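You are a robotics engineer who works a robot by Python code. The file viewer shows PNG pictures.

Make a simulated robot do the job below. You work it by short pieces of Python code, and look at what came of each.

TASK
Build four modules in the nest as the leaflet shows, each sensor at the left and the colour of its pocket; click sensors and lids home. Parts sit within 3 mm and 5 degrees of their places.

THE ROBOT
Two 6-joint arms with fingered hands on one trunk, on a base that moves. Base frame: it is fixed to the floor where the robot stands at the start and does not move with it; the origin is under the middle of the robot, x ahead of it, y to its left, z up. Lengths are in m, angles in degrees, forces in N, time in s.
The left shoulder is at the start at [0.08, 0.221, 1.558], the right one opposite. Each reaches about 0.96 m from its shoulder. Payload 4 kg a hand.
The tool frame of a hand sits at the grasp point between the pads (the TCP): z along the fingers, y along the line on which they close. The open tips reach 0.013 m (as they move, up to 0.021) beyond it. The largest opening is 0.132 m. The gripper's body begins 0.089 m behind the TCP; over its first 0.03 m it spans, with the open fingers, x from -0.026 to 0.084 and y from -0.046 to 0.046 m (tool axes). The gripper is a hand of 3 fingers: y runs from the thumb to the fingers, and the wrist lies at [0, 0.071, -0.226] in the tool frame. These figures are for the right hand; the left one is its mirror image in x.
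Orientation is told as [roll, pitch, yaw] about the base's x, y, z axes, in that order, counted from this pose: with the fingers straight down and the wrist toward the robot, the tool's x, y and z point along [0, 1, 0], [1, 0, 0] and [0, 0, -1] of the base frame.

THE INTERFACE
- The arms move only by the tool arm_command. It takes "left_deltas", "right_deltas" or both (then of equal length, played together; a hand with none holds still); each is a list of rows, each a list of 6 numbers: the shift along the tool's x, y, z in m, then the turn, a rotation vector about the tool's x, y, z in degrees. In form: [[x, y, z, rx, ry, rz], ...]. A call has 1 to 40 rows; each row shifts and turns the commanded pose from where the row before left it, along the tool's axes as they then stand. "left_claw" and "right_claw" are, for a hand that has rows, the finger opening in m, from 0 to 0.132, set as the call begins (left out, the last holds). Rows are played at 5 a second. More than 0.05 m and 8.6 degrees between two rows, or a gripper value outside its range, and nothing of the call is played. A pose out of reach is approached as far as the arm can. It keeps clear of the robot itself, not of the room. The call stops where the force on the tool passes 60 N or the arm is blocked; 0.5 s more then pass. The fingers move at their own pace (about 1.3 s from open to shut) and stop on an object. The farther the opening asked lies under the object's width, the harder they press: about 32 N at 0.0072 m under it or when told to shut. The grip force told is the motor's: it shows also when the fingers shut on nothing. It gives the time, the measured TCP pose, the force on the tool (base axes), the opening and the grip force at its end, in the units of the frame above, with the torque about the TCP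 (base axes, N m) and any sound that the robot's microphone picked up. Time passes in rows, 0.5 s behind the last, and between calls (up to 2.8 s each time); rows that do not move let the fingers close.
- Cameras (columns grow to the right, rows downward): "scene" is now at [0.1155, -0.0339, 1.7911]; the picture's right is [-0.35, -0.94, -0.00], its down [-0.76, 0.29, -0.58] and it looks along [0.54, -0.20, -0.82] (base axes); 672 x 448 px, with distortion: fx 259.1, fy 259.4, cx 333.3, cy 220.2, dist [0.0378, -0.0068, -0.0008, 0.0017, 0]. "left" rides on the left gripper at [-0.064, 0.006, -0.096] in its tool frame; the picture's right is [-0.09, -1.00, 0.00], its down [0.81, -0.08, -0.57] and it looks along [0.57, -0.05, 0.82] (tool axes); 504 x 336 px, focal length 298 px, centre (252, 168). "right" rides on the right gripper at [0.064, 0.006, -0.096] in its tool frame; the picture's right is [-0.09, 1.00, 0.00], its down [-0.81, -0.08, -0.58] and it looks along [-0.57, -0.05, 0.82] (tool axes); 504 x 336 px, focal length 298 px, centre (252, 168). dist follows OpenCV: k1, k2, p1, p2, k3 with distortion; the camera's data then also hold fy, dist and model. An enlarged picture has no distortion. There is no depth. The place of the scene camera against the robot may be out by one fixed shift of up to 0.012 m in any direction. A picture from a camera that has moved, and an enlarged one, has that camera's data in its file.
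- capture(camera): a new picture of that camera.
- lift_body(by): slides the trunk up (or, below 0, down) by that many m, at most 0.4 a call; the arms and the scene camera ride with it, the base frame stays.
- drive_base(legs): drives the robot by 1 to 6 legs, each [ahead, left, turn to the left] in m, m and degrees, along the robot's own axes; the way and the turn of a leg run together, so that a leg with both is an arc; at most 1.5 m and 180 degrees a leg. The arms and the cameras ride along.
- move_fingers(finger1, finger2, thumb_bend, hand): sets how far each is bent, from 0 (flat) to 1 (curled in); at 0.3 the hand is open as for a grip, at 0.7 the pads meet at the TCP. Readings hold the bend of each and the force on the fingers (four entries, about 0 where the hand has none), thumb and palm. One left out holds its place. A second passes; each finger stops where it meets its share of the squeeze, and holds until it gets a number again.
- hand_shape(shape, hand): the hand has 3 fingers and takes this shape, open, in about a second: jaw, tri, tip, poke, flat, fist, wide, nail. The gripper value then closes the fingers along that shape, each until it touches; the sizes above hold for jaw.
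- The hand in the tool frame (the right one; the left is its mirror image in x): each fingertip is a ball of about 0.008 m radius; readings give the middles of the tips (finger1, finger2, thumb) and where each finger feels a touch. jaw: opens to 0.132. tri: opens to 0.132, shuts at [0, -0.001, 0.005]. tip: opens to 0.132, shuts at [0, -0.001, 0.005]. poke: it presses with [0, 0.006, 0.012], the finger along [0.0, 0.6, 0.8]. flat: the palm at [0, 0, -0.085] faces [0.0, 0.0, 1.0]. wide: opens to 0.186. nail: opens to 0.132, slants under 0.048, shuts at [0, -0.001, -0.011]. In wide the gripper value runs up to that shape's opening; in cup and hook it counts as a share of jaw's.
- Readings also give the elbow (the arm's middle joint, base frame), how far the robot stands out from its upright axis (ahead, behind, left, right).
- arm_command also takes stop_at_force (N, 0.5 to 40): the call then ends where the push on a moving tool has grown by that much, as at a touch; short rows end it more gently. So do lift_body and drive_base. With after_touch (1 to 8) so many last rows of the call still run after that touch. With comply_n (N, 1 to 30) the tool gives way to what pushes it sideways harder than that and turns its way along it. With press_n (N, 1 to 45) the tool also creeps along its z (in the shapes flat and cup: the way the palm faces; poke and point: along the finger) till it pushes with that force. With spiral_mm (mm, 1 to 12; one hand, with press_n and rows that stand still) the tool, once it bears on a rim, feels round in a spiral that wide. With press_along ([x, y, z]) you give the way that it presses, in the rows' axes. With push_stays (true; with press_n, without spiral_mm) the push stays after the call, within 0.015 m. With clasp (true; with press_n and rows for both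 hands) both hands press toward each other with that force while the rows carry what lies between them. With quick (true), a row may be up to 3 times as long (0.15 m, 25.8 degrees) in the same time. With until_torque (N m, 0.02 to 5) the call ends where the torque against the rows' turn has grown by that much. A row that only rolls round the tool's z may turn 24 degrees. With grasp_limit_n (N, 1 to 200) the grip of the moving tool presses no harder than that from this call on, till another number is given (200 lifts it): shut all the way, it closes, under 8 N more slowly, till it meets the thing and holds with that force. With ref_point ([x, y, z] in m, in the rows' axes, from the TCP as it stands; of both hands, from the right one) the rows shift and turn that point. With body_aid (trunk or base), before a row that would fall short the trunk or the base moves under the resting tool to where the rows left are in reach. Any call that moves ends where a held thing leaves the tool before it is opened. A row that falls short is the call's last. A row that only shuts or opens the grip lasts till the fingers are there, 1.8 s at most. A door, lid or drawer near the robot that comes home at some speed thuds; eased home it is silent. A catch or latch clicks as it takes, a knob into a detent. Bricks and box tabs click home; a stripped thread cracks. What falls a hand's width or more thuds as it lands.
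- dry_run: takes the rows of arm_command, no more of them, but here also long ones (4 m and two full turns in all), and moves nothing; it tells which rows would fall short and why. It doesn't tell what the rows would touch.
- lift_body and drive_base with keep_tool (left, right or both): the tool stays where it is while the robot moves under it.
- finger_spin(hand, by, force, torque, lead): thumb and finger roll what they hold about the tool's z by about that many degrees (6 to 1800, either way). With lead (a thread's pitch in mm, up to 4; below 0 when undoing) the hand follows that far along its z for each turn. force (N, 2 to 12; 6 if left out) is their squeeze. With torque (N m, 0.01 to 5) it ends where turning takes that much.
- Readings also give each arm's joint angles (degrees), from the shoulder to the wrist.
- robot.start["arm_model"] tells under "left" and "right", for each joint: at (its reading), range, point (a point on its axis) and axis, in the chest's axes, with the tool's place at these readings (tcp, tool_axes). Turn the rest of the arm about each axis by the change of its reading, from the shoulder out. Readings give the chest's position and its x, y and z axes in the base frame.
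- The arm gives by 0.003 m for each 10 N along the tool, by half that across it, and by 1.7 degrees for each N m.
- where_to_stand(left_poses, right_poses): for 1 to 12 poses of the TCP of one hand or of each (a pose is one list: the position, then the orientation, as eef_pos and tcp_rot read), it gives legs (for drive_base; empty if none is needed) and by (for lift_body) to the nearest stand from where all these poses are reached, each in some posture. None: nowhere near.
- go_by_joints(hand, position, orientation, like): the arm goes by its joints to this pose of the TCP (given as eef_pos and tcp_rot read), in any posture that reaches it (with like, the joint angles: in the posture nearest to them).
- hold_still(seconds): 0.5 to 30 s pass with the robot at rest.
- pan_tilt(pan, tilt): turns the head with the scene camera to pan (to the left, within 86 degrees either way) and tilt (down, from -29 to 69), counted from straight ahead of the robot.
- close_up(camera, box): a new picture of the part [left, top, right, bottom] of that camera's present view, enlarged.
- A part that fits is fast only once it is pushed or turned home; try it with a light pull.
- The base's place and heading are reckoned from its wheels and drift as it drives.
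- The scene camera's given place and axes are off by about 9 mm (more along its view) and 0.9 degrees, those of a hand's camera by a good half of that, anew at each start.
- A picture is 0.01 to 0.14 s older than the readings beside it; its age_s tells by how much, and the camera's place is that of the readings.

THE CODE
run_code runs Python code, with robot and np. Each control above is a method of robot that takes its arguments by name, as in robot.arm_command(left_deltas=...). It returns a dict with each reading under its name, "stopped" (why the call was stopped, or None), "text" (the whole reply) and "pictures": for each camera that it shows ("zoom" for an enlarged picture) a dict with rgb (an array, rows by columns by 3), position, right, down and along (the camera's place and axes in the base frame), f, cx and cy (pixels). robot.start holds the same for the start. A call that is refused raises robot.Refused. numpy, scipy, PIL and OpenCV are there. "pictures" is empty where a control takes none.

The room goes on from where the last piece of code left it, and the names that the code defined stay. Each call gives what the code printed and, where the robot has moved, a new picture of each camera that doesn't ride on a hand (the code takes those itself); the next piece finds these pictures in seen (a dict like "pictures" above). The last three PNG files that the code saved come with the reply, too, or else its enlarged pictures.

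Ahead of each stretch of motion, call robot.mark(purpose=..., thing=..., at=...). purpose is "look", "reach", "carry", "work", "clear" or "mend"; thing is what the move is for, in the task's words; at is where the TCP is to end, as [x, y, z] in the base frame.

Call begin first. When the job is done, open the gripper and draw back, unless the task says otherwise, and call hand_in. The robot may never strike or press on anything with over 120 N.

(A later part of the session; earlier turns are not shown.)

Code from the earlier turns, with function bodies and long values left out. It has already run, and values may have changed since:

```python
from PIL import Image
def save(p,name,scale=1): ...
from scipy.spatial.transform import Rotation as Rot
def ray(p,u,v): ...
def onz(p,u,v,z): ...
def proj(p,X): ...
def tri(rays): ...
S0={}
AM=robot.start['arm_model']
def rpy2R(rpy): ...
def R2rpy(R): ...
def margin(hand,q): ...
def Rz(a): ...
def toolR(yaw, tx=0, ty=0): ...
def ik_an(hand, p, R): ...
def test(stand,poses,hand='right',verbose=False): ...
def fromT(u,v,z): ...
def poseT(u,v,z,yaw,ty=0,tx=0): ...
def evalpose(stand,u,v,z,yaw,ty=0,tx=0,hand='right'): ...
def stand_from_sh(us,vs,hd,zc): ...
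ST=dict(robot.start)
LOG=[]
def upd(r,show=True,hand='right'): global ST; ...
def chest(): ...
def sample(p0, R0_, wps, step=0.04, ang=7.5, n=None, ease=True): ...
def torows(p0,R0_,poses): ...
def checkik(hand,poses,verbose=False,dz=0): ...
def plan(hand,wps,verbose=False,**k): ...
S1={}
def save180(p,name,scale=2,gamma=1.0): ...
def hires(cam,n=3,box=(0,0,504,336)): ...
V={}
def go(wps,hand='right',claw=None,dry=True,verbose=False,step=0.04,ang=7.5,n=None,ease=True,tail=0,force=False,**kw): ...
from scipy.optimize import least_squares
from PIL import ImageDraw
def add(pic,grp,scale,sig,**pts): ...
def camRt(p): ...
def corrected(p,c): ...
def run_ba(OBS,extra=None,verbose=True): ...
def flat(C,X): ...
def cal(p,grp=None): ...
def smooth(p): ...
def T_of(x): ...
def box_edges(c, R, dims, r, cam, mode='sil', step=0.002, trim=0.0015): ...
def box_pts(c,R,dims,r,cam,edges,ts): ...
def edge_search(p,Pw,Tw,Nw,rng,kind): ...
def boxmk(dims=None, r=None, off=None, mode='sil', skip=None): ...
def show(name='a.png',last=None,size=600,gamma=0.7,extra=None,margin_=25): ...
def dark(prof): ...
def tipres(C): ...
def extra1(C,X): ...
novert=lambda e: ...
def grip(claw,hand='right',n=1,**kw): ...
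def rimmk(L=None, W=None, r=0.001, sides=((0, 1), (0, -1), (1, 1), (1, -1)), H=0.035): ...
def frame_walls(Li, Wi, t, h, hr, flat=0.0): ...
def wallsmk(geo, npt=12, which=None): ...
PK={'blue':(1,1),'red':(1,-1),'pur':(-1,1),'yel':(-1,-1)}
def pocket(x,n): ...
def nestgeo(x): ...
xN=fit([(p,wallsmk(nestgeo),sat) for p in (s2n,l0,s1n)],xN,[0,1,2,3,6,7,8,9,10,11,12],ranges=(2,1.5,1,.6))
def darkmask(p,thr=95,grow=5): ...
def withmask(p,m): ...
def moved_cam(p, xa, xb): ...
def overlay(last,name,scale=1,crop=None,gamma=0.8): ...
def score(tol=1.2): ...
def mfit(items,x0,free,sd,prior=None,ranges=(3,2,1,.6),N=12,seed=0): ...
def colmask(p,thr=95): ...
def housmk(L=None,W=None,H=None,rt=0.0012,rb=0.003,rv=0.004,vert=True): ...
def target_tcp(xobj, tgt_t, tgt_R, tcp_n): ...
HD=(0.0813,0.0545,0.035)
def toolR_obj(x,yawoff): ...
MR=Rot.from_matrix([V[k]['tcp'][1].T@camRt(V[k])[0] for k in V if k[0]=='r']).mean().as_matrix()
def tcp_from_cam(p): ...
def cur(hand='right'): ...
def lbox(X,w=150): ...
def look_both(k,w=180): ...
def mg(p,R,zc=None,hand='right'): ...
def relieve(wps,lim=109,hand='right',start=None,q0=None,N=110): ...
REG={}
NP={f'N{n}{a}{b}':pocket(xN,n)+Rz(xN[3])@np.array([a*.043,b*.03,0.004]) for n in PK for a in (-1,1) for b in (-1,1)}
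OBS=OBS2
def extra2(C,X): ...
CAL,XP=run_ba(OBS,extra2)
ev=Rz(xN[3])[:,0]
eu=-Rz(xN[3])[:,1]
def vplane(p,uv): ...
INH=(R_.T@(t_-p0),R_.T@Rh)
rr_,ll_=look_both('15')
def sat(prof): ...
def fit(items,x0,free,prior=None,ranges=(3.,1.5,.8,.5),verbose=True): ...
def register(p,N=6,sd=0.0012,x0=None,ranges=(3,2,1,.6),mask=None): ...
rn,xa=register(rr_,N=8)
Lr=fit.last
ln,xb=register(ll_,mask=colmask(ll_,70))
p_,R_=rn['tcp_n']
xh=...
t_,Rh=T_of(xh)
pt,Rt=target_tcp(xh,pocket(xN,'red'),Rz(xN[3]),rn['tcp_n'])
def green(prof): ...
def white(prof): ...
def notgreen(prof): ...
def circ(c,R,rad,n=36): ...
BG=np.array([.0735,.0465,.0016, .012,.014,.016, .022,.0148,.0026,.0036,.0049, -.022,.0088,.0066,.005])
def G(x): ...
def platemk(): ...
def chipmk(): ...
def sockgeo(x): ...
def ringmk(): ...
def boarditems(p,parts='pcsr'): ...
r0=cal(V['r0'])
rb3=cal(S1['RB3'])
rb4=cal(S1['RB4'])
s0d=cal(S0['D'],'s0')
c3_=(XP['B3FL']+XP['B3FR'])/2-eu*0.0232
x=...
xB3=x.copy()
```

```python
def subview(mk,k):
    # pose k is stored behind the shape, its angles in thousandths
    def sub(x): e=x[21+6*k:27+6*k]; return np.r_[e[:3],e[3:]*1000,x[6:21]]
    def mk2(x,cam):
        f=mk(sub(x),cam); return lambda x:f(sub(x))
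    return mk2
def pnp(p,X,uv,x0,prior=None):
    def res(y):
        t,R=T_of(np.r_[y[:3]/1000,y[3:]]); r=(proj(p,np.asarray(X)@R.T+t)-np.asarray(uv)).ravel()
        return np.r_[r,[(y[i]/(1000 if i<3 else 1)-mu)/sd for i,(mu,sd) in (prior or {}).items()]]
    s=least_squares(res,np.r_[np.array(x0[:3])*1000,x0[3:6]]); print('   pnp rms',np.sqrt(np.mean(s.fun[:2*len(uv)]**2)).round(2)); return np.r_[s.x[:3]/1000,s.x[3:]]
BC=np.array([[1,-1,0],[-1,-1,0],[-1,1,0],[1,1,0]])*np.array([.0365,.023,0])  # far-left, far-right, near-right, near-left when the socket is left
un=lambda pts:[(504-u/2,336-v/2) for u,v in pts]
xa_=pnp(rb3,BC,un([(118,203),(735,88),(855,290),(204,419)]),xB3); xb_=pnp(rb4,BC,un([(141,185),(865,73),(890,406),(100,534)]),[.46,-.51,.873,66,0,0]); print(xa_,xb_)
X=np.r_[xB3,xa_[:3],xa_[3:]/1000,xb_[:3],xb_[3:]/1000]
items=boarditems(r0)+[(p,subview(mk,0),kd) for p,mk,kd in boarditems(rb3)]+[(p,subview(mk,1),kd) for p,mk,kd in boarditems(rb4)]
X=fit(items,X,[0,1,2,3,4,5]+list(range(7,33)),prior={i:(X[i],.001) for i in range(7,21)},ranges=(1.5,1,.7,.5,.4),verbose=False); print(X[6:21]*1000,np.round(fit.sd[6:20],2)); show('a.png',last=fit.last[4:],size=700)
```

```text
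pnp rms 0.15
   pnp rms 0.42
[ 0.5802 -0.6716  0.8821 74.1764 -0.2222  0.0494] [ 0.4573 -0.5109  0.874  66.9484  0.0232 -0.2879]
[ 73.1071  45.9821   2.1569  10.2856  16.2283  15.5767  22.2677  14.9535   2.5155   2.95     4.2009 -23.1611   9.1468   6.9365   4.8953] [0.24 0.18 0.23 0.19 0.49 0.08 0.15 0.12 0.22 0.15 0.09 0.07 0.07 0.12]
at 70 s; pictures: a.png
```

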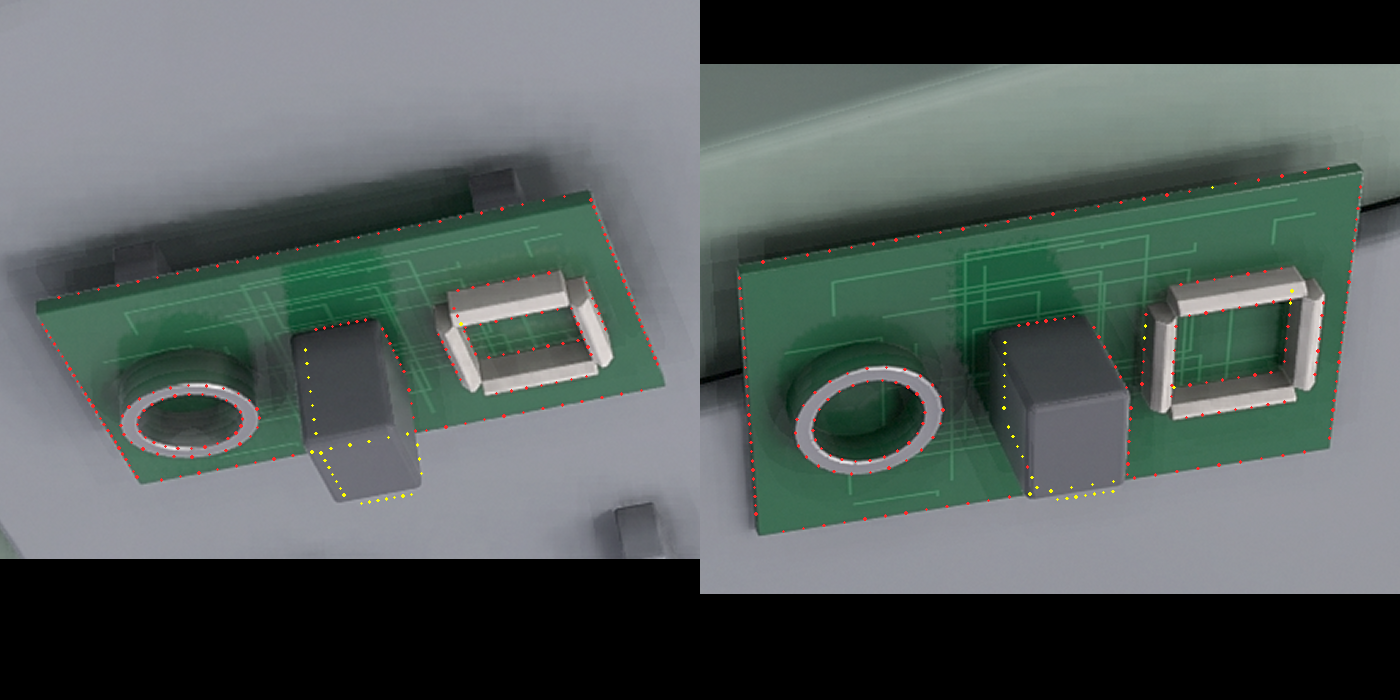

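```python
BG=np.r_[X[6:21],-0.0008]; BG[[0,1,2,3,4,5]]=[.073,.046,.002,.012,.016,.0156]
def chipmk():
    def geo(x): g=G(x); t,R=T_of(x); return t+R[:,2]*g[5]/2+R[:,0]*BG[15],R,g[3:6],0.001
    def mk(x,cam):
        c,R,D,r=geo(x); E=box_edges(c,R,D,r,cam); ts=[np.linspace(-.8,.8,7) for e in E]
        return lambda x: box_pts(*geo(x),cam,E,ts)
    return mk
def rigid(P4):
    Rr,_=Rot.align_vectors(P4-P4.mean(0),BC); a=Rr.as_euler('xyz',degrees=True); return np.r_[P4.mean(0),a[2],a[0],a[1]]
XB={}
XB['B1']=rigid(np.array([XP[k] for k in ('B1FR','B1NR','B1NL','B1FL')]))
XB['B2']=rigid(np.array([XP[k] for k in ('B2d','B2a','B2b','B2c')]))
XB['B3']=xB3[:6].copy(); XB['B4']=xb_+np.r_[(xB3-np.r_[xa_,np.zeros(15)])[:3],0,0,0]
for k in XB: print(k,XB[k],'u,v',XB[k][:3]@eu,XB[k][:3]@ev)
for k in XB:
    x=XB[k]; print(k,{yo:[mg(x[:3]+[0,0,dz],toolR_obj(x,yo)) for dz in (.018,.06)] for yo in (0,180,90,-90)})
for n in PK: print(n,{yaw:[mg(np.r_[pocket(xN,n)[:2],z],toolR(yaw)) for z in (.913,.945)] for yaw in (74.6,-105.4,164.6,-15.4)})
# thumb profile from the left camera, holding a housing
l11=moved_cam(cal(V['l11']),np.r_[xN[:6]],np.r_[xN[:6]]); p_,R_=V['r11']['tcp']
def onplane(p,u,v,o,n):
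    a,d=ray(p,u,v); return a+d*((o-a)@n)/(d@n)
for nm,(u,v) in dict(tip=(268,296),j1=(236,342),j2=(161,402)).items(): print(nm,np.round(R_.T@(onplane(l11,u/.7,v/.7,p_,R_[:,0])-p_)*1000,1))
```

```text
B1 [  0.5935  -0.1556   0.8663 -10.2371  -0.0625  -0.0067] u,v 0.613494032054169 0.007800039010361642
B2 [  0.7325  -0.3724   0.8794 131.9574  -0.7525   9.7885] u,v 0.8051727481730443 -0.164252776894792
B3 [ 0.5847 -0.6714  0.8819 74.4947  0.      0.    ] u,v 0.7421893291713588 -0.4918378800754878
B4 [ 0.4619 -0.5108  0.8738 66.9484  0.0232 -0.2879] u,v 0.5810550423516605 -0.3696331878817578
B1 {0: ['4(j5,el97)', '-2(j5,el105)'], 180: ['34(j1,el105)', '32(j1,el113)'], 90: ['3(j5,el97)', '-4(j5,el105)'], -90: ['33(j1,el105)', '31(j1,el114)']}
B2 {0: ['44(j1,el99)', '40(j3,el107)'], 180: ['5(j5,el89)', '-2(j5,el98)'], 90: ['47(j1,el98)', '40(j3,el107)'], -90: ['13(j5,el90)', '7(j5,el98)']}
B3 {0: ['38(j0,el82)', '38(j0,el90)'], 180: ['5(j5,el55)', '-3(j5,el66)'], 90: ['23(j0,el78)', '23(j0,el87)'], -90: ['11(j5,el60)', '4(j5,el70)']}
B4 {0: ['27(j0,el104)', '27(j0,el112)'], 180: ['-3(j5,el90)', '-10(j5,el98)'], 90: ['0(j0,el100)', '0(j0,el109)'], -90: ['9(j5,el93)', '3(j5,el102)']}
blue {74.6: ['-3(j5,el62)', '-9(j5,el69)'], -105.4: ['21(j6,el89)', '19(j6,el96)'], 164.6: ['35(j5,el81)', '31(j5,el87)'], -15.4: ['15(j5,el72)', '10(j5,el79)']}
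red {74.6: ['4(j5,el50)', '-3(j5,el59)'], -105.4: ['39(j6,el81)', '35(j6,el87)'], 164.6: ['45(j5,el75)', '40(j5,el82)'], -15.4: ['12(j5,el57)', '7(j5,el65)']}
pur {74.6: ['-7(j5,el87)', '-12(j5,el93)'], -105.4: ['36(j6,el104)', '33(j6,el110)'], 164.6: ['37(j5,el99)', '33(j5,el105)'], -15.4: ['7(j5,el91)', '3(j5,el97)']}
yel {74.6: ['-1(j5,el78)', '-6(j5,el85)'], -105.4: ['52(j3,el95)', '46(j3,el101)'], 164.6: ['49(j5,el94)', '44(j5,el100)'], -15.4: ['2(j5,el79)', '-3(j5,el86)']}
tip [ -0.  -36.7   5.4]
j1 [  0.  -43.1 -17.1]
j2 [ -0.  -60.5 -44.2]
at 70 s; pictures: none, as the robot has not moved
```

```python
def crop(p,box,name,scale=3,gamma=0.5,grid=50):
    a=((np.asarray(p['rgb'])/255.)**gamma*255).astype(np.uint8); im=Image.fromarray(a).crop(box); im=im.resize((int(im.width*scale),int(im.height*scale)),Image.BICUBIC)
    if grid:
        d=ImageDraw.Draw(im)
        for u in range(-(-box[0]//grid)*grid,box[2],grid): d.line([((u-box[0])*scale,0),((u-box[0])*scale,8)],fill=(255,255,0)); d.text(((u-box[0])*scale+2,8),str(u),fill=(255,255,0))
        for v in range(-(-box[1]//grid)*grid,box[3],grid): d.line([(0,(v-box[1])*scale),(8,(v-box[1])*scale)],fill=(255,255,0)); d.text((10,(v-box[1])*scale-5),str(v),fill=(255,255,0))
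    im.save(name); return im
def draw_lines(p,segs,box,name,scale=2,gamma=0.5):
    im=crop(p,box,name,scale,gamma); d=ImageDraw.Draw(im)
    for P_,col in segs:
        for q in (proj(p,P_)-np.array(box[:2]))*scale: d.ellipse([q[0]-1,q[1]-1,q[0]+1,q[1]+1],fill=col)
    im.save(name)
def rect(x,L,W,z,n=25):
    t,R=T_of(x); c=np.array([[1,1],[1,-1],[-1,-1],[-1,1],[1,1]])*np.array([L/2,W/2]); s=np.linspace(0,1,n)[:,None]
    Q=np.vstack([c[i]+s*(c[i+1]-c[i]) for i in range(4)]); return np.c_[Q,np.full(len(Q),z)]@R.T+t
r8=cal(V['r8']); p_,R_=V['r8']['tcp']
x8=fit([(r8,housmk(*HD),dark)],np.r_[p_+R_@np.array([0.0015,0.0008,0.0246]),74.3,.5,1.1],[0,1,2,3,4,5],prior={4:(.5,.5),5:(1.1,.3)},ranges=(2,1,.6,.5))
segs=[(rect(x8,.076,.049,.035),(255,0,0)),(rect(x8,.070,.049,.014),(0,255,0)),(rect(x8,.070,.038,.014),(0,255,255))]
draw_lines(r8,segs,(490,120,1100,780),'a.png',1.6)
x15=xh; segs=[(rect(x15,.076,.049,.035),(255,0,0)),(rect(x15,.070,.049,.014),(0,255,0)),(rect(x15,.070,.038,.014),(0,255,255))]
draw_lines(rn,segs,(400,330,1220,660),'b.png',1.6)
```

```text
n 126/132 med|e| 0.33px in1px 0.94 px/mm 8.3
   sd [0.16 0.1  0.14 0.17 0.36 0.23]
at 70 s; pictures: a.png, b.png
```

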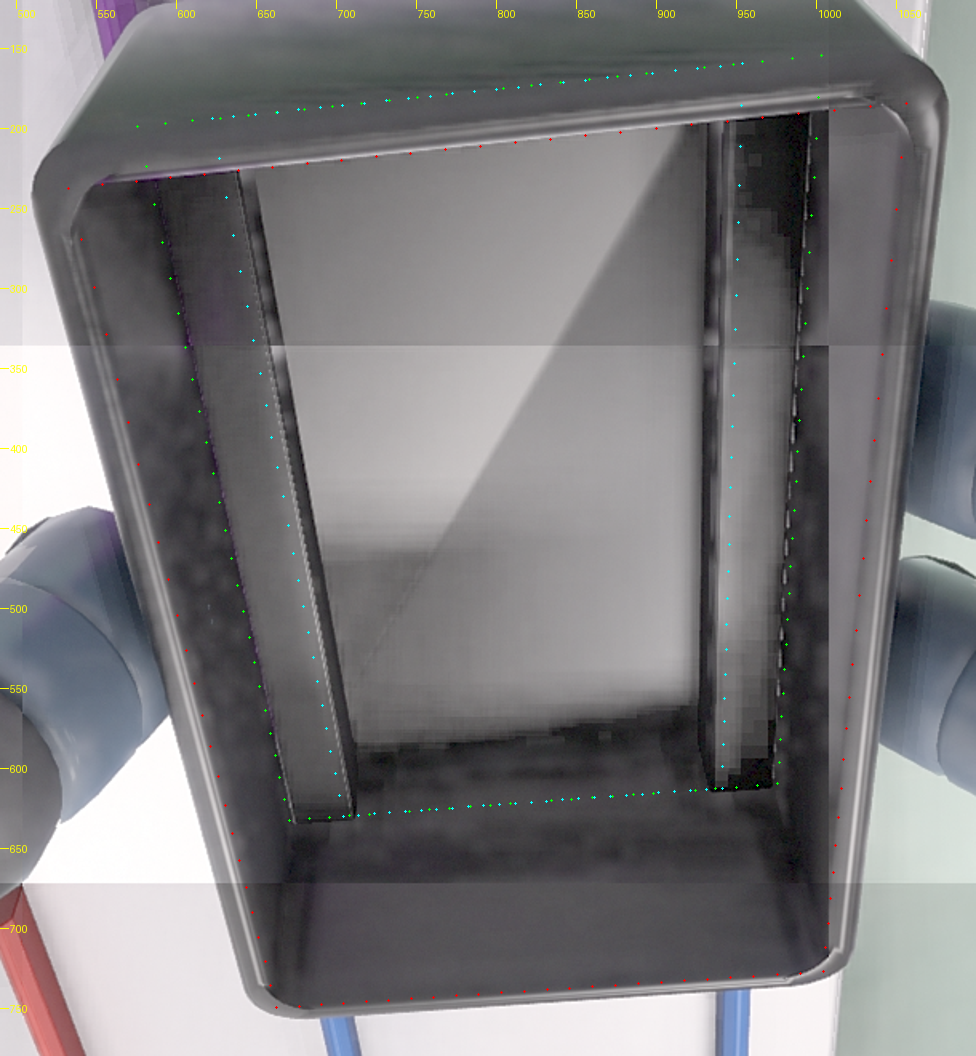

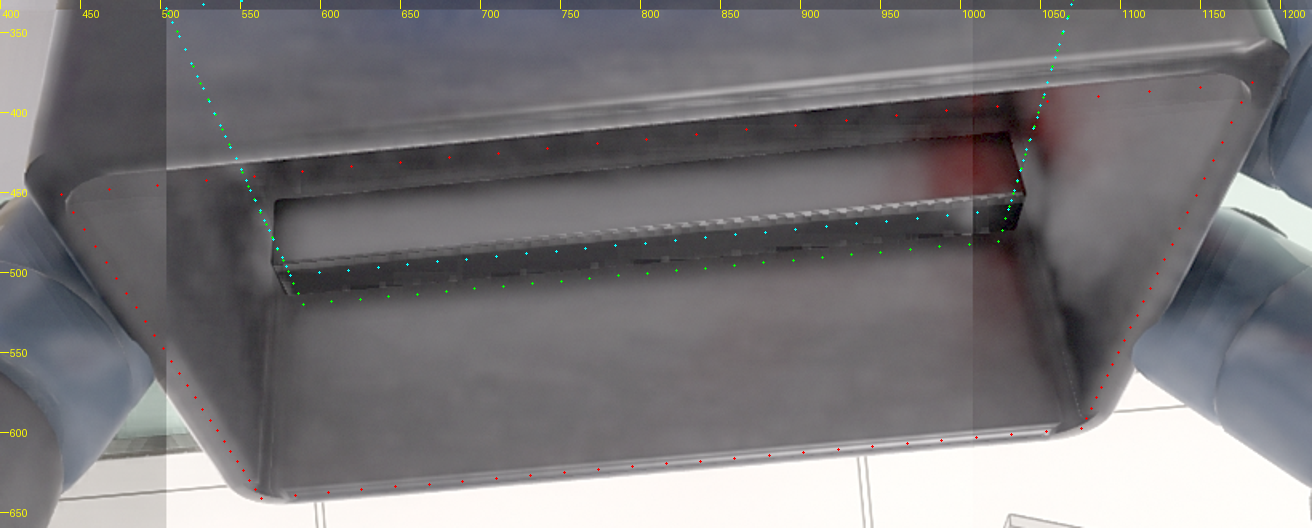

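```python
p0,R_=cur()
robot.mark(purpose='clear',thing='housing 4',at=[0.735,-0.005,0.965])
grip(0.095)
w2=relieve([(p0+[-0.004,0.0,0.035],toolR(75,0,-19)),(np.array([0.735,-0.005,0.965]),Rot.from_rotvec(np.radians(11)*np.array([.7,-.7,0])).as_matrix()@toolR(77,0,-12))],lim=112)
r=go(w2,step=0.04)
if r:
    x=XB['B1']; robot.mark(purpose='reach',thing='board 1',at=[float(x[0]),float(x[1]),0.883])
    r=upd(robot.hand_shape(shape='tip',hand='right')); print(r['right_fingertips'],r['right_bend'])
    V['r17']=hires('right',2); save(V['r17'],'a.png',0.8)
    V['l17']=hires('left',2); save(V['l17'],'b.png',1)
```

```text
t 71.6 stopped None | pos [0.7672, 0.0467, 0.9058] rot [-22.5, -0.6, 74.8] F [-0.4, -0.9, 0.1] open 0.0933 grip 0.0 q [-53.7, 19.9, 0.0, 54.0, -29.2, -107.7, -8.9]
  extra {'left_mean force': [0.13, 0.2, 0.16], 'right_mean force': [0.14, 0.0, -0.04], "right joints allow a turn about the tool's z of": [190.0, -160.0]}
  tips [[0.0124, 0.0548, 0.0044], [-0.0116, 0.0554, 0.0044], [0.0008, -0.0576, 0.0036]] ff [0.0, 0.0, 0.1, 0.0, 0.0, 0.0]
  relief max 7.5 end 3.0
right rows 6 ik (np.float64(0.6), 5, 5) [ -49.    1.    0.   91.  -28. -114.  -23.]
t 73.4 stopped None | pos [0.7333, -0.005, 0.9633] rot [-17.4, -9.0, 77.3] F [0.4, -0.1, -0.8] open 0.0934 grip 0.0 q [-49.8, 1.6, 0.0, 90.7, -27.3, -114.8, -22.3]
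  extra {"right joints allow a turn about the tool's z of": [0.0, -150.0]}
  err mm [-1.7  1.9 -1.6] deg [-0.09  0.41  0.01]
t 74.3 stopped None | pos [0.7332, -0.0052, 0.9632] rot [-17.4, -9.0, 77.3] F [-0.6, 0.4, -0.3] open 0.1316 grip 0.1 q [-49.8, 1.7, 0.0, 90.6, -27.3, -114.8, -22.3]
[[0.0127, 0.0737, 0.005], [-0.0123, 0.0742, 0.0055], [-0.0002, -0.075, 0.0037]] [0.3, 0.3, 0.3]
at 74 s; pictures: scene, a.png, b.png
```

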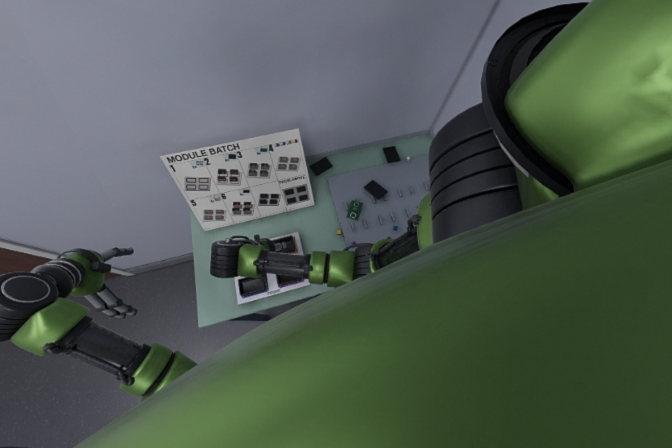

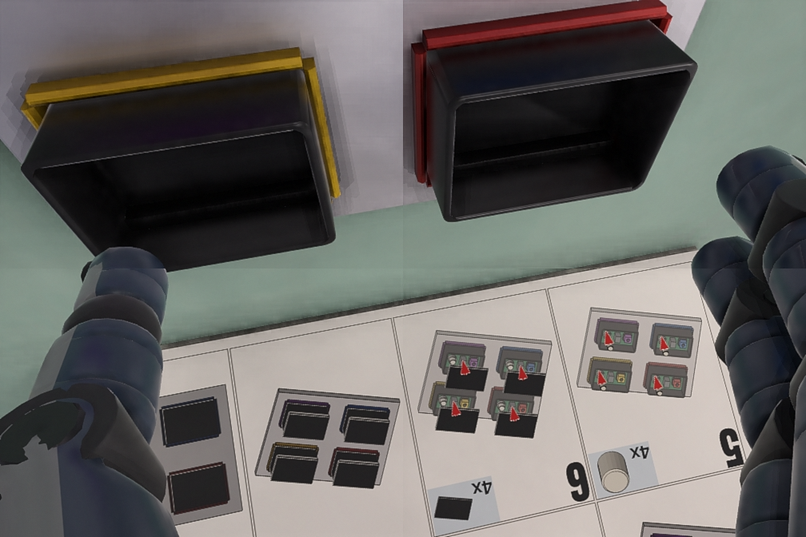

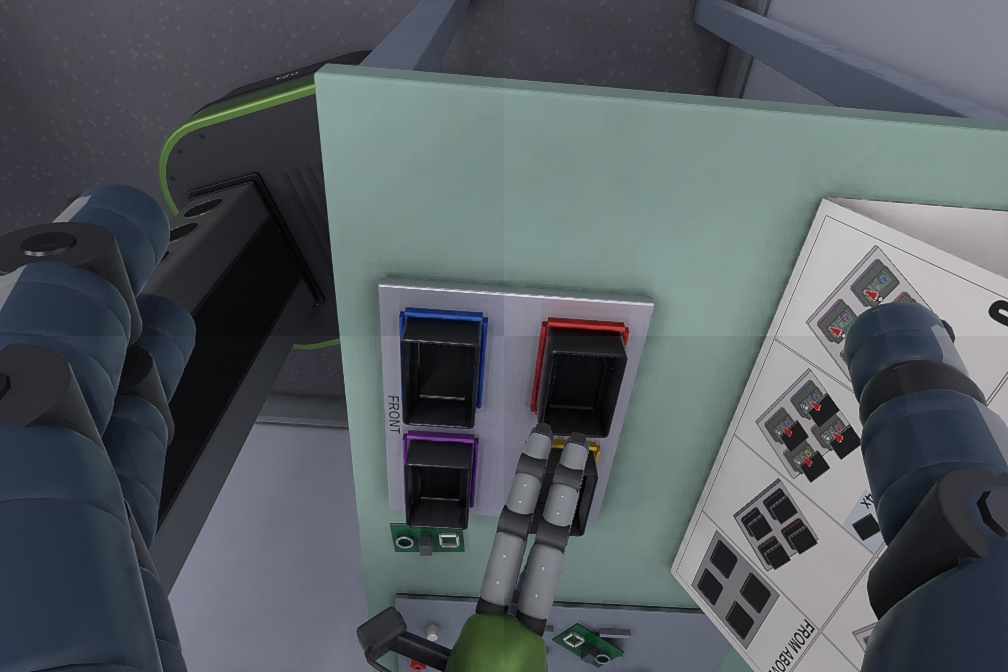

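```python
def tilt_out(p,R,deg):
    c,A=chest(); d=p+R@np.array([0,.0707,-.2256])-(c+A@np.array(AM['right']['point'][1])); a=np.array([d[1],-d[0],0]); a/=np.linalg.norm(a)
    return Rot.from_rotvec(a*np.radians(deg)).as_matrix()@R
x=XB['B1']; R=toolR_obj(x,90); hov=x[:3]+np.array([-0.006,0,0.055]); Rh_=tilt_out(hov,R,6); print(mg(hov,Rh_))
mid=np.array([0.65,-0.10,0.955])
w2=relieve([(mid,tilt_out(mid,toolR(79,0,-4),20)),(hov,Rh_)],lim=112)
r=go(w2,claw=0.03)
if r:
    print(r['right_fingertips'],r['right_bend'])
    V['r18']=hires('right',3); save(V['r18'],'a.png')
```

```text
3(j5,el107)
  relief max 3.0 end 1.5
right rows 8 ik (np.float64(2.6), 5, 0) [ -45.  -24.    0.  107.  -20. -112.  -32.]
t 76.5 stopped None | pos [0.5895, -0.1569, 0.9212] rot [-3.3, -5.3, 79.9] F [0.8, -0.8, 0.7] open 0.0319 grip 5.2 q [-46.1, -24.0, 0.0, 107.6, -20.3, -112.3, -31.1]
  extra {"right joints allow a turn about the tool's z of": [10.0, -120.0]}
  err mm [ 2.3 -1.   0.2] deg [ 0.   -0.29  0.12]
[[0.0117, 0.0222, 0.0044], [-0.0123, 0.0224, 0.0049], [-0.0001, -0.0225, 0.0032]] [0.62, 0.62, 0.61]
at 77 s; pictures: scene, a.png
```

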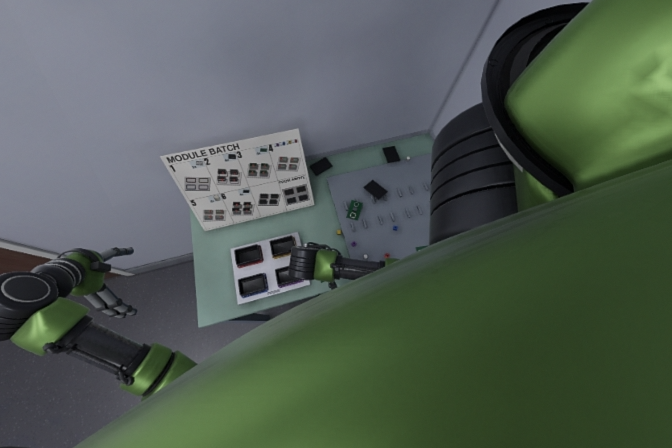

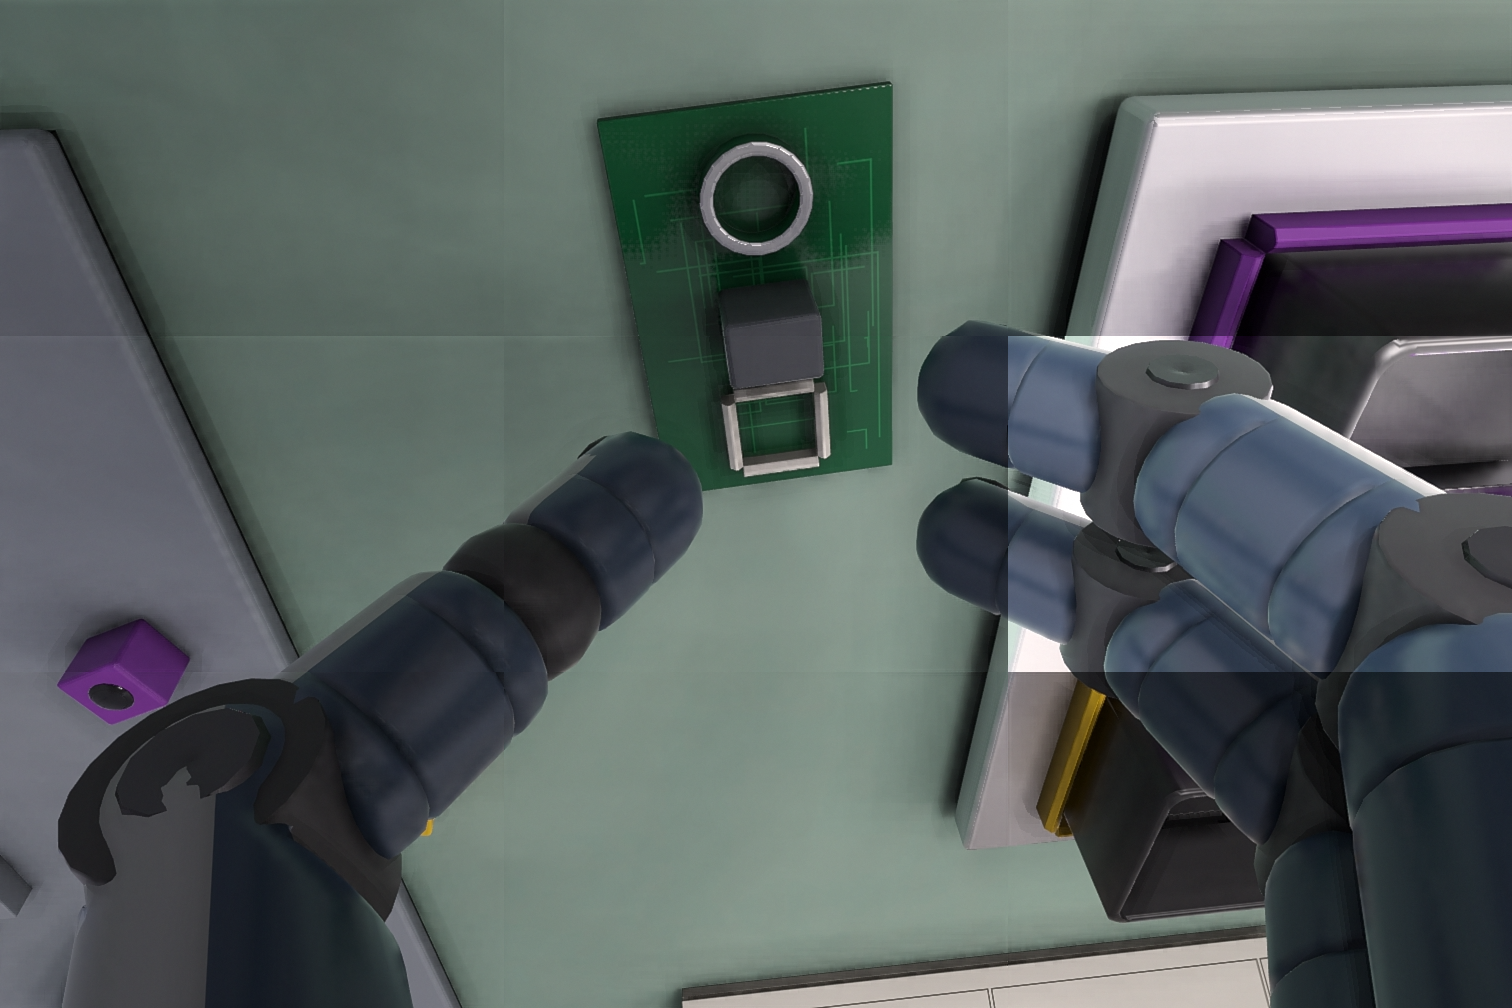

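```python
r18=cal(V['r18']); p_,R_=V['r18']['tcp']
def intool(p,u,v,x): 
    p_,R_=p['tcp']; return np.round(R_.T@(onplane(p,u,v,p_+R_[:,0]*x,R_[:,0])-p_)*1000,1)
for nm,u,v,xx in [('f1 j1',1182,372,.022),('f1 j1',1182,372,.020),('f1 j2',1510,555,.023),('f1 disc edge',1270,385,.021),('f1 disc edge',1098,380,.021),('f2 j1',1145,552,-.002),('th j1',530,595,0),('th j2',190,765,.012),('f1 tipc',982,385,.012),('f2 tipc',975,535,-.012),('th tipc',645,495,0)]: print(nm,intool(r18,u,v,xx))
r3=cal(V['r4'])
for nm,u,v,xx in [('f1 j1',1272,368,.022),('th j1',437,605,0),('th j2',110,795,.012)]: print('open 50',nm,intool(r3,u,v,xx))
x=fit(boarditems(r18),XB['B1'],[0,1,2,3],ranges=(3,2,1,.5)); print(x); XB['B1']=x; show('a.png',size=600)
im=Image.fromarray(V['r18']['rgb']); d=ImageDraw.Draw(im)
for f in ST['right_fingertips']:
    X=p_+R_@np.array(f); uv=proj(r18,X)[0]; rad=r18['f']*0.008/((X-r18['position'])@r18['along'])
    d.ellipse([uv[0]-rad,uv[1]-rad,uv[0]+rad,uv[1]+rad],outline=(255,0,0))
im.crop((400,280,1300,720)).save('b.png')
```

```text
f1 j1 [ 22.   36.7 -17.9]
f1 j1 [ 20.   38.5 -14.3]
f1 j2 [ 23.   46.1 -48.5]
f1 disc edge [ 21.   44.2 -20.1]
f1 disc edge [ 21.   29.4 -16.2]
f2 j1 [ -2.   37.7 -15.5]
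th j1 [ -0.  -32.5 -16.9]
th j2 [ 12.  -50.3 -48.8]
f1 tipc [12.  22.2  1.3]
f2 tipc [-12.   22.8   2.8]
th tipc [ -0.  -20.9   1.6]
open 50 f1 j1 [ 22.   44.8 -18.6]
open 50 th j1 [  0.  -43.3 -17.3]
open 50 th j2 [ 12.  -55.4 -51.2]
   n 97/104 med|e| 0.14px in1px 1.00 px/mm 5.6
   n 32/42 med|e| 0.71px in1px 0.66 px/mm 5.8
   n 48/56 med|e| 0.11px in1px 0.88 px/mm 5.2
   n 48/48 med|e| 0.38px in1px 0.98 px/mm 6.3
   sd [0.1  0.04 0.21 0.12]
[  0.5936  -0.1563   0.8656 -10.0166  -0.0625  -0.0067]
at 77 s; pictures: a.png, b.png
```

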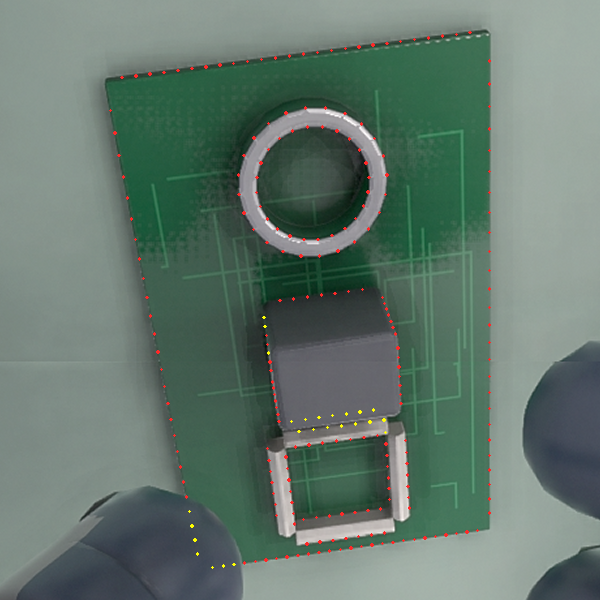

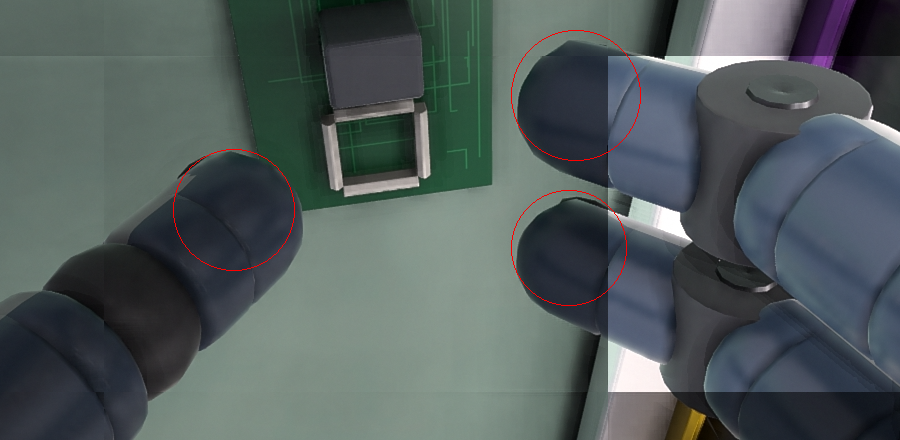

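```python
r17=cal(V['r17']); REG['r17']=register(r17,N=6)[0]; REG['r15']=register(cal(V['r15']),N=6)[0]; REG['r16']=register(cal(V['r16']),N=6)[0]
l17=cal(V['l17']); register(l17,N=3,mask=colmask(l17,70))
NP2={f'N{n}{a}{b}':pocket(xN,n)+Rz(xN[3])@np.array([a*.043,b*.03,0.004]) for n in PK for a in (-1,1) for b in (-1,1)}
for k in ('r15','r16','r17'):
    pic=V[k]; H,W=pic['rgb'].shape[:2]
    for n,X_ in NP2.items():
        u,v=proj(REG[k],X_)[0]
        if 0<u<W and 0<v<H: OBS.append((pic,'right',n,u,v,3.0*W/1512))
TIPOBS=[]
for k,th,fi,e in (('r0',-.0752,.0741,(315,1341,1295)),('r1',-.0588,.0575,(429,1207,1175)),('r18',-.0225,.0223,(702,918,917))):
    TIPOBS+=[(V[k],[0,th,.004],(e[0],0),1),(V[k],[.012,fi,.005],(e[1],0),-1),(V[k],[-.012,fi,.005],(e[2],0),-1)]
def extra3(C,X):
    e=tipres(C).reshape(3,3); sg=np.array([1,-1,-1]); dr=(e*sg).mean()
    zs=np.array([X[n][2] for n in NP]); return np.r_[flat(C,X),(zs-zs.mean())/0.0004,(e-dr*sg).ravel()/0.6]
CAL2,XP2=run_ba(OBS,extra3); print(tipres(CAL2).reshape(3,3))
A=np.array([NP2[n] for n in NP]); B=np.array([XP2[n] for n in NP]); print('nest shift',(B-A).mean(0)*1000,'scale',np.linalg.norm(B-B.mean(0))/np.linalg.norm(A-A.mean(0)), 'rot',np.degrees(Rot.align_vectors(B-B.mean(0),A-A.mean(0))[0].as_rotvec()))
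print(MR@CAL['right'][:3],MR@CAL2['right'][:3])
```

```text
best 61
   n 61/640 med|e| 0.06px in1px 1.00 px/mm 4.2
   sd [0.64 0.26 1.26 0.12 0.2  0.18]
  nest seen at [1.85 0.07 0.53] [ 0.08 -0.    0.02]
  best 40
   n 55/640 med|e| 0.56px in1px 0.71 px/mm 9.2
   sd [0.3  0.3  0.33 0.21 0.2  0.19]
  nest seen at [-2.13 -0.06 -0.61] [-0.01 -0.01  0.  ]
  best 0
   n 16/640 med|e| 0.05px in1px 0.88 px/mm 6.7
   sd [1.93 0.64 0.45 0.24 0.2  0.2 ]
  nest seen at [-0.13 -0.46  0.66] [-0.   -0.   -0.01]
  best 135
   n 191/640 med|e| 0.44px in1px 0.71 px/mm 1.2
   sd [0.3  0.75 0.92 0.15 0.18 0.18]
  nest seen at [-0.12  2.58 -0.75] [-0.   -0.    0.02]
left [-1.99  1.47 -0.12 -0.05 -0.42 -0.1 ] sd [0.82 0.92 1.05 0.09 0.09 0.07]
right [-7.01 -2.37  2.46 -0.03  0.26  0.45] sd [0.23 0.66 0.77 0.06 0.07 0.06]
s0 [ 2.8   5.87 10.62  0.47  0.15 -0.51] sd [2.11 2.15 1.19 0.11 0.1  0.05]
s1 [ 3.66  8.84  9.89  0.51  0.28 -0.28] sd [2.35 2.72 1.16 0.16 0.14 0.06]
  view [ 0.6   1.05  0.84 -0.05  0.04  0.  ]
  view [ 0.23  0.6  -0.02 -0.11 -0.05 -0.06]
  view [ 0.36 -0.27  0.1   0.08  0.02 -0.01]
  view [ 0.13 -0.05 -0.54 -0.01  0.01  0.02]
  view [-0.09  0.46 -0.52 -0.05  0.06 -0.06]
  view [ 0.6  -0.38 -0.31  0.03  0.05  0.03]
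  view [-0.37 -0.03  0.35  0.06 -0.03 -0.01]
  view [ 0.31 -0.74 -0.    0.03  0.02  0.01]
  view [0.27 0.01 0.88 0.01 0.06 0.  ]
  view [ 0.31 -0.    0.16 -0.02  0.1  -0.02]
  view [ 0.18  0.42 -0.23 -0.06 -0.06  0.14]
  view [-0.75 -1.31 -0.84  0.08 -0.07  0.01]
rms 0.43838399558321
  out right matBR [-2.8 -0.1]
  out right tabBR [2.5 0.4]
  out right R7f [1.1 2.3]
  out right R8f [1.  2.7]
[[-0.4248 -0.0733 -0.2578]
 [-0.1728 -0.3604 -0.4528]
 [-1.2181 -0.0095 -0.0149]]
nest shift [ 0.1038 -0.1492 -1.7897] scale 0.9986645571058718 rot [ 0.0351  0.0329 -0.0204]
[ 1.103  -6.7281  1.4523] [ 1.1845 -6.9347  3.3692]
at 77 s; pictures: none, as the robot has not moved
```

```python
CAL,XP=CAL2,XP2; xN[:3]+=(B-A).mean(0)
r18=cal(V['r18'])
x=fit(boarditems(r18),XB['B1'],[0,1,2,3],ranges=(2,1,.5),verbose=False); x[4:6]=0; print(x); XB['B1']=x
R=toolR_obj(x,90); t_,Rb=T_of(x); c=t_+Rb[:,0]*BG[15]-R[:,1]*0.0008
Rg=tilt_out(c,R,1.5); print(mg(c+[0,0,.017],Rg),mg(c+[0,0,.03],Rg))
go([(c+[0,0,0.030],tilt_out(c,R,3)),(c+[0,0,0.019],Rg)],claw=0.025,step=0.015)
V['r19']=hires('right',3); r19=cal(V['r19'])
x=fit(boarditems(r19),XB['B1'],[0,1,2,3],ranges=(2,1,.5)); print(x); show('a.png',size=700); print(ST['right_fingertips'])
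```

```text
[  0.5936  -0.1564   0.8637 -10.0456   0.       0.    ]
5(j5,el96) 3(j5,el99)
right rows 5 ik (np.float64(3.3), 5, 0) [ -44.  -19.    0.   97.  -21. -110.  -33.]
t 78.0 stopped None | pos [0.5911, -0.1579, 0.8825] rot [-0.6, -1.1, 79.7] F [-1.3, 0.3, 0.7] open 0.0249 grip 0.1 q [-45.2, -19.3, 0.0, 96.9, -20.3, -111.0, -31.5]
  extra {"right joints allow a turn about the tool's z of": [20.0, -120.0]}
  err mm [-1.8 -0.3 -0.5] deg [-0.01  0.   -0.24]
   n 78/104 med|e| 0.30px in1px 0.83 px/mm 6.9
   n 31/42 med|e| 1.48px in1px 0.29 px/mm 7.5
   n 47/56 med|e| 0.19px in1px 0.91 px/mm 6.3
   n 48/48 med|e| 0.54px in1px 1.00 px/mm 8.0
   sd [0.11 0.05 0.18 0.13]
[  0.5925  -0.1563   0.8636 -10.1793   0.       0.    ]
[[0.0119, 0.0195, 0.0053], [-0.012, 0.0202, 0.005], [0.0002, -0.0215, 0.0033]]
at 78 s; pictures: scene, a.png
```

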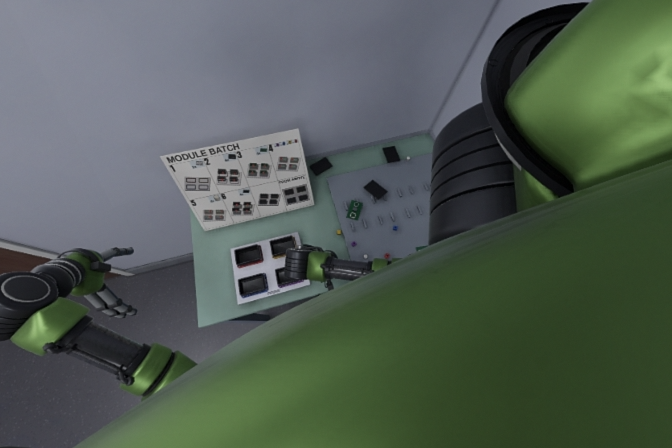

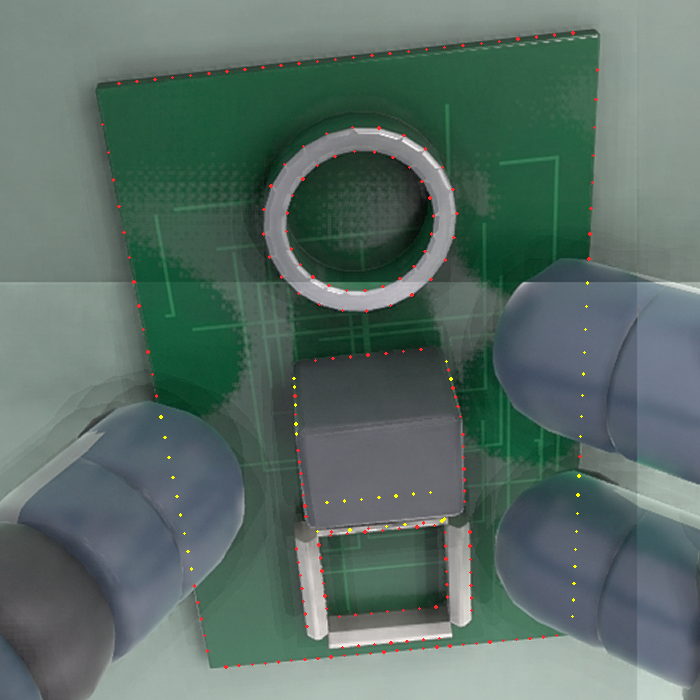

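```python
XB['B1']=x; t_,Rb=T_of(x); c=t_+Rb[:,0]*BG[15]-R[:,1]*0.0008; Rg=tilt_out(c,toolR_obj(x,90),1.5)
go([(c+[0,0,0.016],Rg),(c+[0,0,0.007],Rg)],step=0.002,ease=False,stop_at_force=2.5)
V['r20']=hires('right',3); r20=cal(V['r20']); p_,R_=V['r20']['tcp']
x=fit(boarditems(r20,'psr'),XB['B1'],[0,1,2,3],ranges=(2,1,.5)); print(x); show('a.png',size=600); print(ST['right_fingertips'],ST['right_finger forces'])
for f in ST['right_fingertips']: print('tip over board mm',((p_+R_@np.array(f))[2]-x[2])*1000)
for f in ST.get('right_touch',[]) if 'right_touch' in LOG[-1] else []: print('touch',f)
```

```text
right rows 6 ik (np.float64(4.8), 5, 0) [ -44.  -19.    0.   94.  -20. -109.  -32.]
t 79.6 stopped stopped in row 6 (right hand): the force on the tool changed by as much as was asked; the commanded pose now lies on the row's line, as far along as the tool got | pos [0.5918, -0.158, 0.8768] rot [-0.5, -1.2, 79.7] F [0.0, -0.2, 1.5] open 0.0254 grip 0.1 q [-45.0, -18.9, 0.0, 95.7, -20.3, -110.1, -31.5]
  extra {'right_touch': [[0.016, 0.0193, 0.0148], None, None], "right joints allow a turn about the tool's z of": [30.0, -120.0], 'stopped in row 6 (right hand)': "the force on the tool changed by as much as was asked; the commanded pose now lies on the row's line, as far along as the tool got"}
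  err mm [ 2.  -0.9  6.3] deg [-0.12  0.08 -0.13]
   n 78/104 med|e| 0.19px in1px 0.67 px/mm 7.2
   n 48/56 med|e| 0.20px in1px 0.88 px/mm 6.6
   n 47/48 med|e| 0.47px in1px 0.89 px/mm 8.4
   sd [0.12 0.06 0.18 0.13]
[  0.5945  -0.1565   0.8639 -10.204    0.       0.    ]
[[0.0119, 0.0195, 0.0053], [-0.012, 0.0202, 0.005], [0.0002, -0.0215, 0.0033]] [0.6, 0.0, 0.0, 0.0, 0.0, 0.0]
tip over board mm 7.9948432229647315
tip over board mm 8.612065948089054
tip over board mm 9.319067079618716
touch [0.016, 0.0193, 0.0148]
touch None
touch None
at 80 s; pictures: scene, a.png
```

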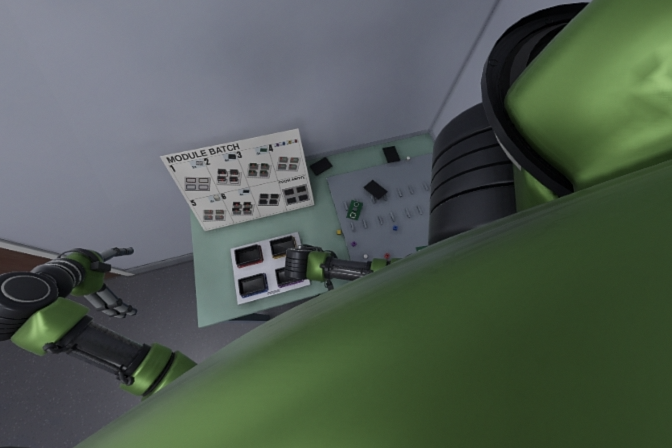

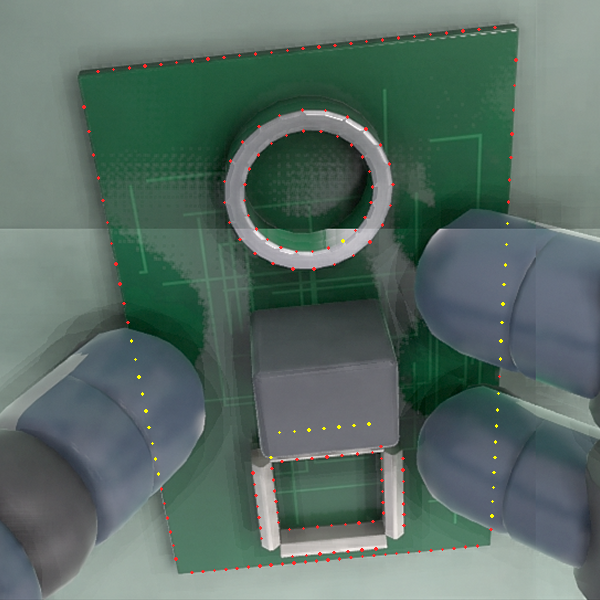

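```python
CAL['right']=CAL['right']+np.r_[MR.T@np.array([0,0,1.0]),0,0,0]; xN[2]-=0.001
r20=cal(V['r20']); x20=fit(boarditems(r20,'psr'),x,[0,1,2,3],ranges=(2,1,.5),verbose=False); print(x20)
crop(r20,(690,370,910,600),'a.png',4,0.7,grid=20)
crop(rb4,(190,140,340,290),'b.png',5,0.7,grid=20)
```

```text
[  0.5945  -0.1565   0.8629 -10.2091   0.       0.    ]
at 80 s; pictures: a.png, b.png
```

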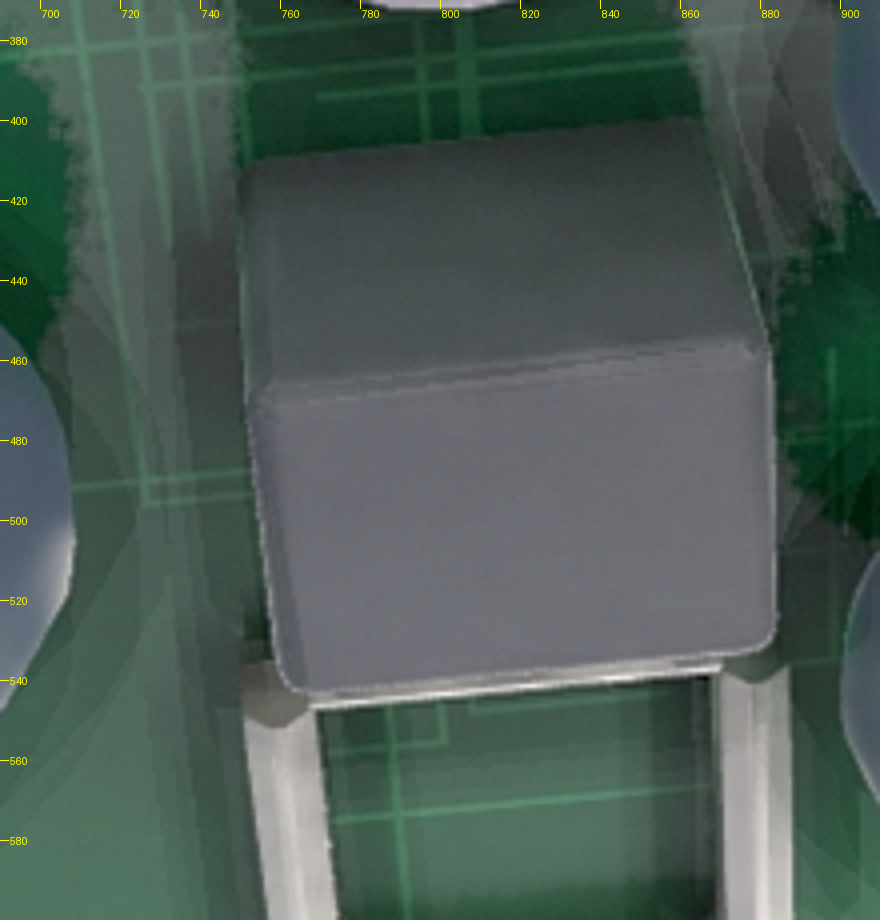

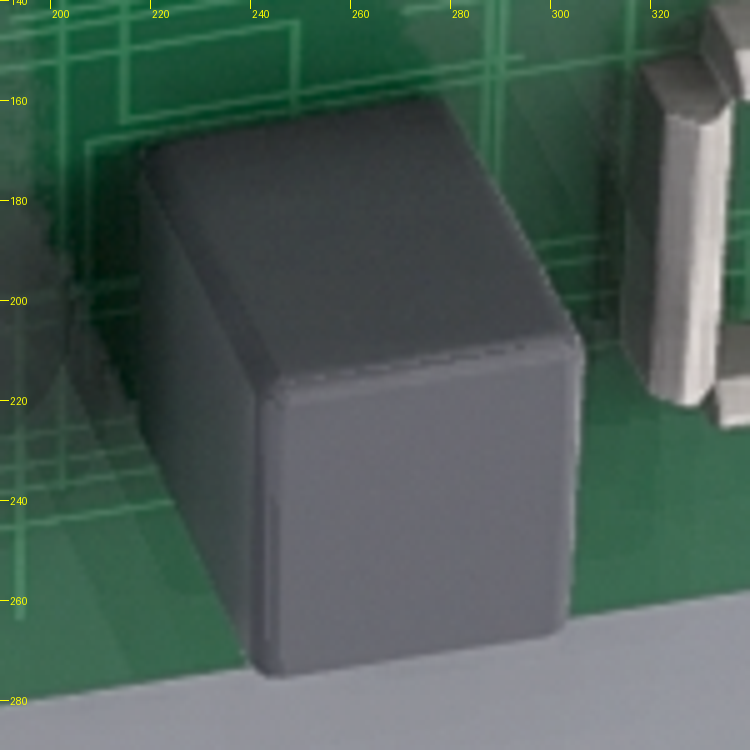

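```python
def local_cam(p,x): return moved_cam(p,x,np.zeros(6))
rb4=cal(S1['RB4']); xb4=fit(boarditems(rb4,'psr'),pnp(rb4,BC,un([(141,185),(865,73),(890,406),(100,534)]),[.46,-.51,.873,66,0,0]),[0,1,2,3,4,5],ranges=(1,.5),verbose=False)
ca=local_cam(r20,x20); cb=local_cam(rb4,xb4)
# r20 sees the board from the ring end; rb4 from the front (+y side)
for nm,a,b in [('ring/front',(882,456),(242,218)),('ring/back',(752,468),(243,275)),('sock/front',(883,532),(306,208)),('sock/back',(760,544),(303,266))]:
    X_,e=tri([ray(ca,*a),ray(cb,*b)]); print(nm,np.round(X_*1000,1),np.round(e[0]*1000,2))
print('feet',onz(ca,750,410,0)*1000,onz(ca,864,399,0)*1000,onz(cb,218,169,0)*1000,onz(cb,279,158,0)*1000)
```

```text
pnp rms 0.42
ring/front [-6.9  7.9 14.6] 0.05
ring/back [-6.5 -8.  14.1] 0.15
sock/front [ 4.8  7.8 14.5] 0.02
sock/back [ 5.  -8.1 14.2] 0.06
feet [-6.7117 -7.8254  0.    ] [-6.6333  7.5503  0.    ] [-6.765   7.4058  0.    ] [ 4.9206  7.7211 -0.    ]
at 80 s; pictures: none, as the robot has not moved
```

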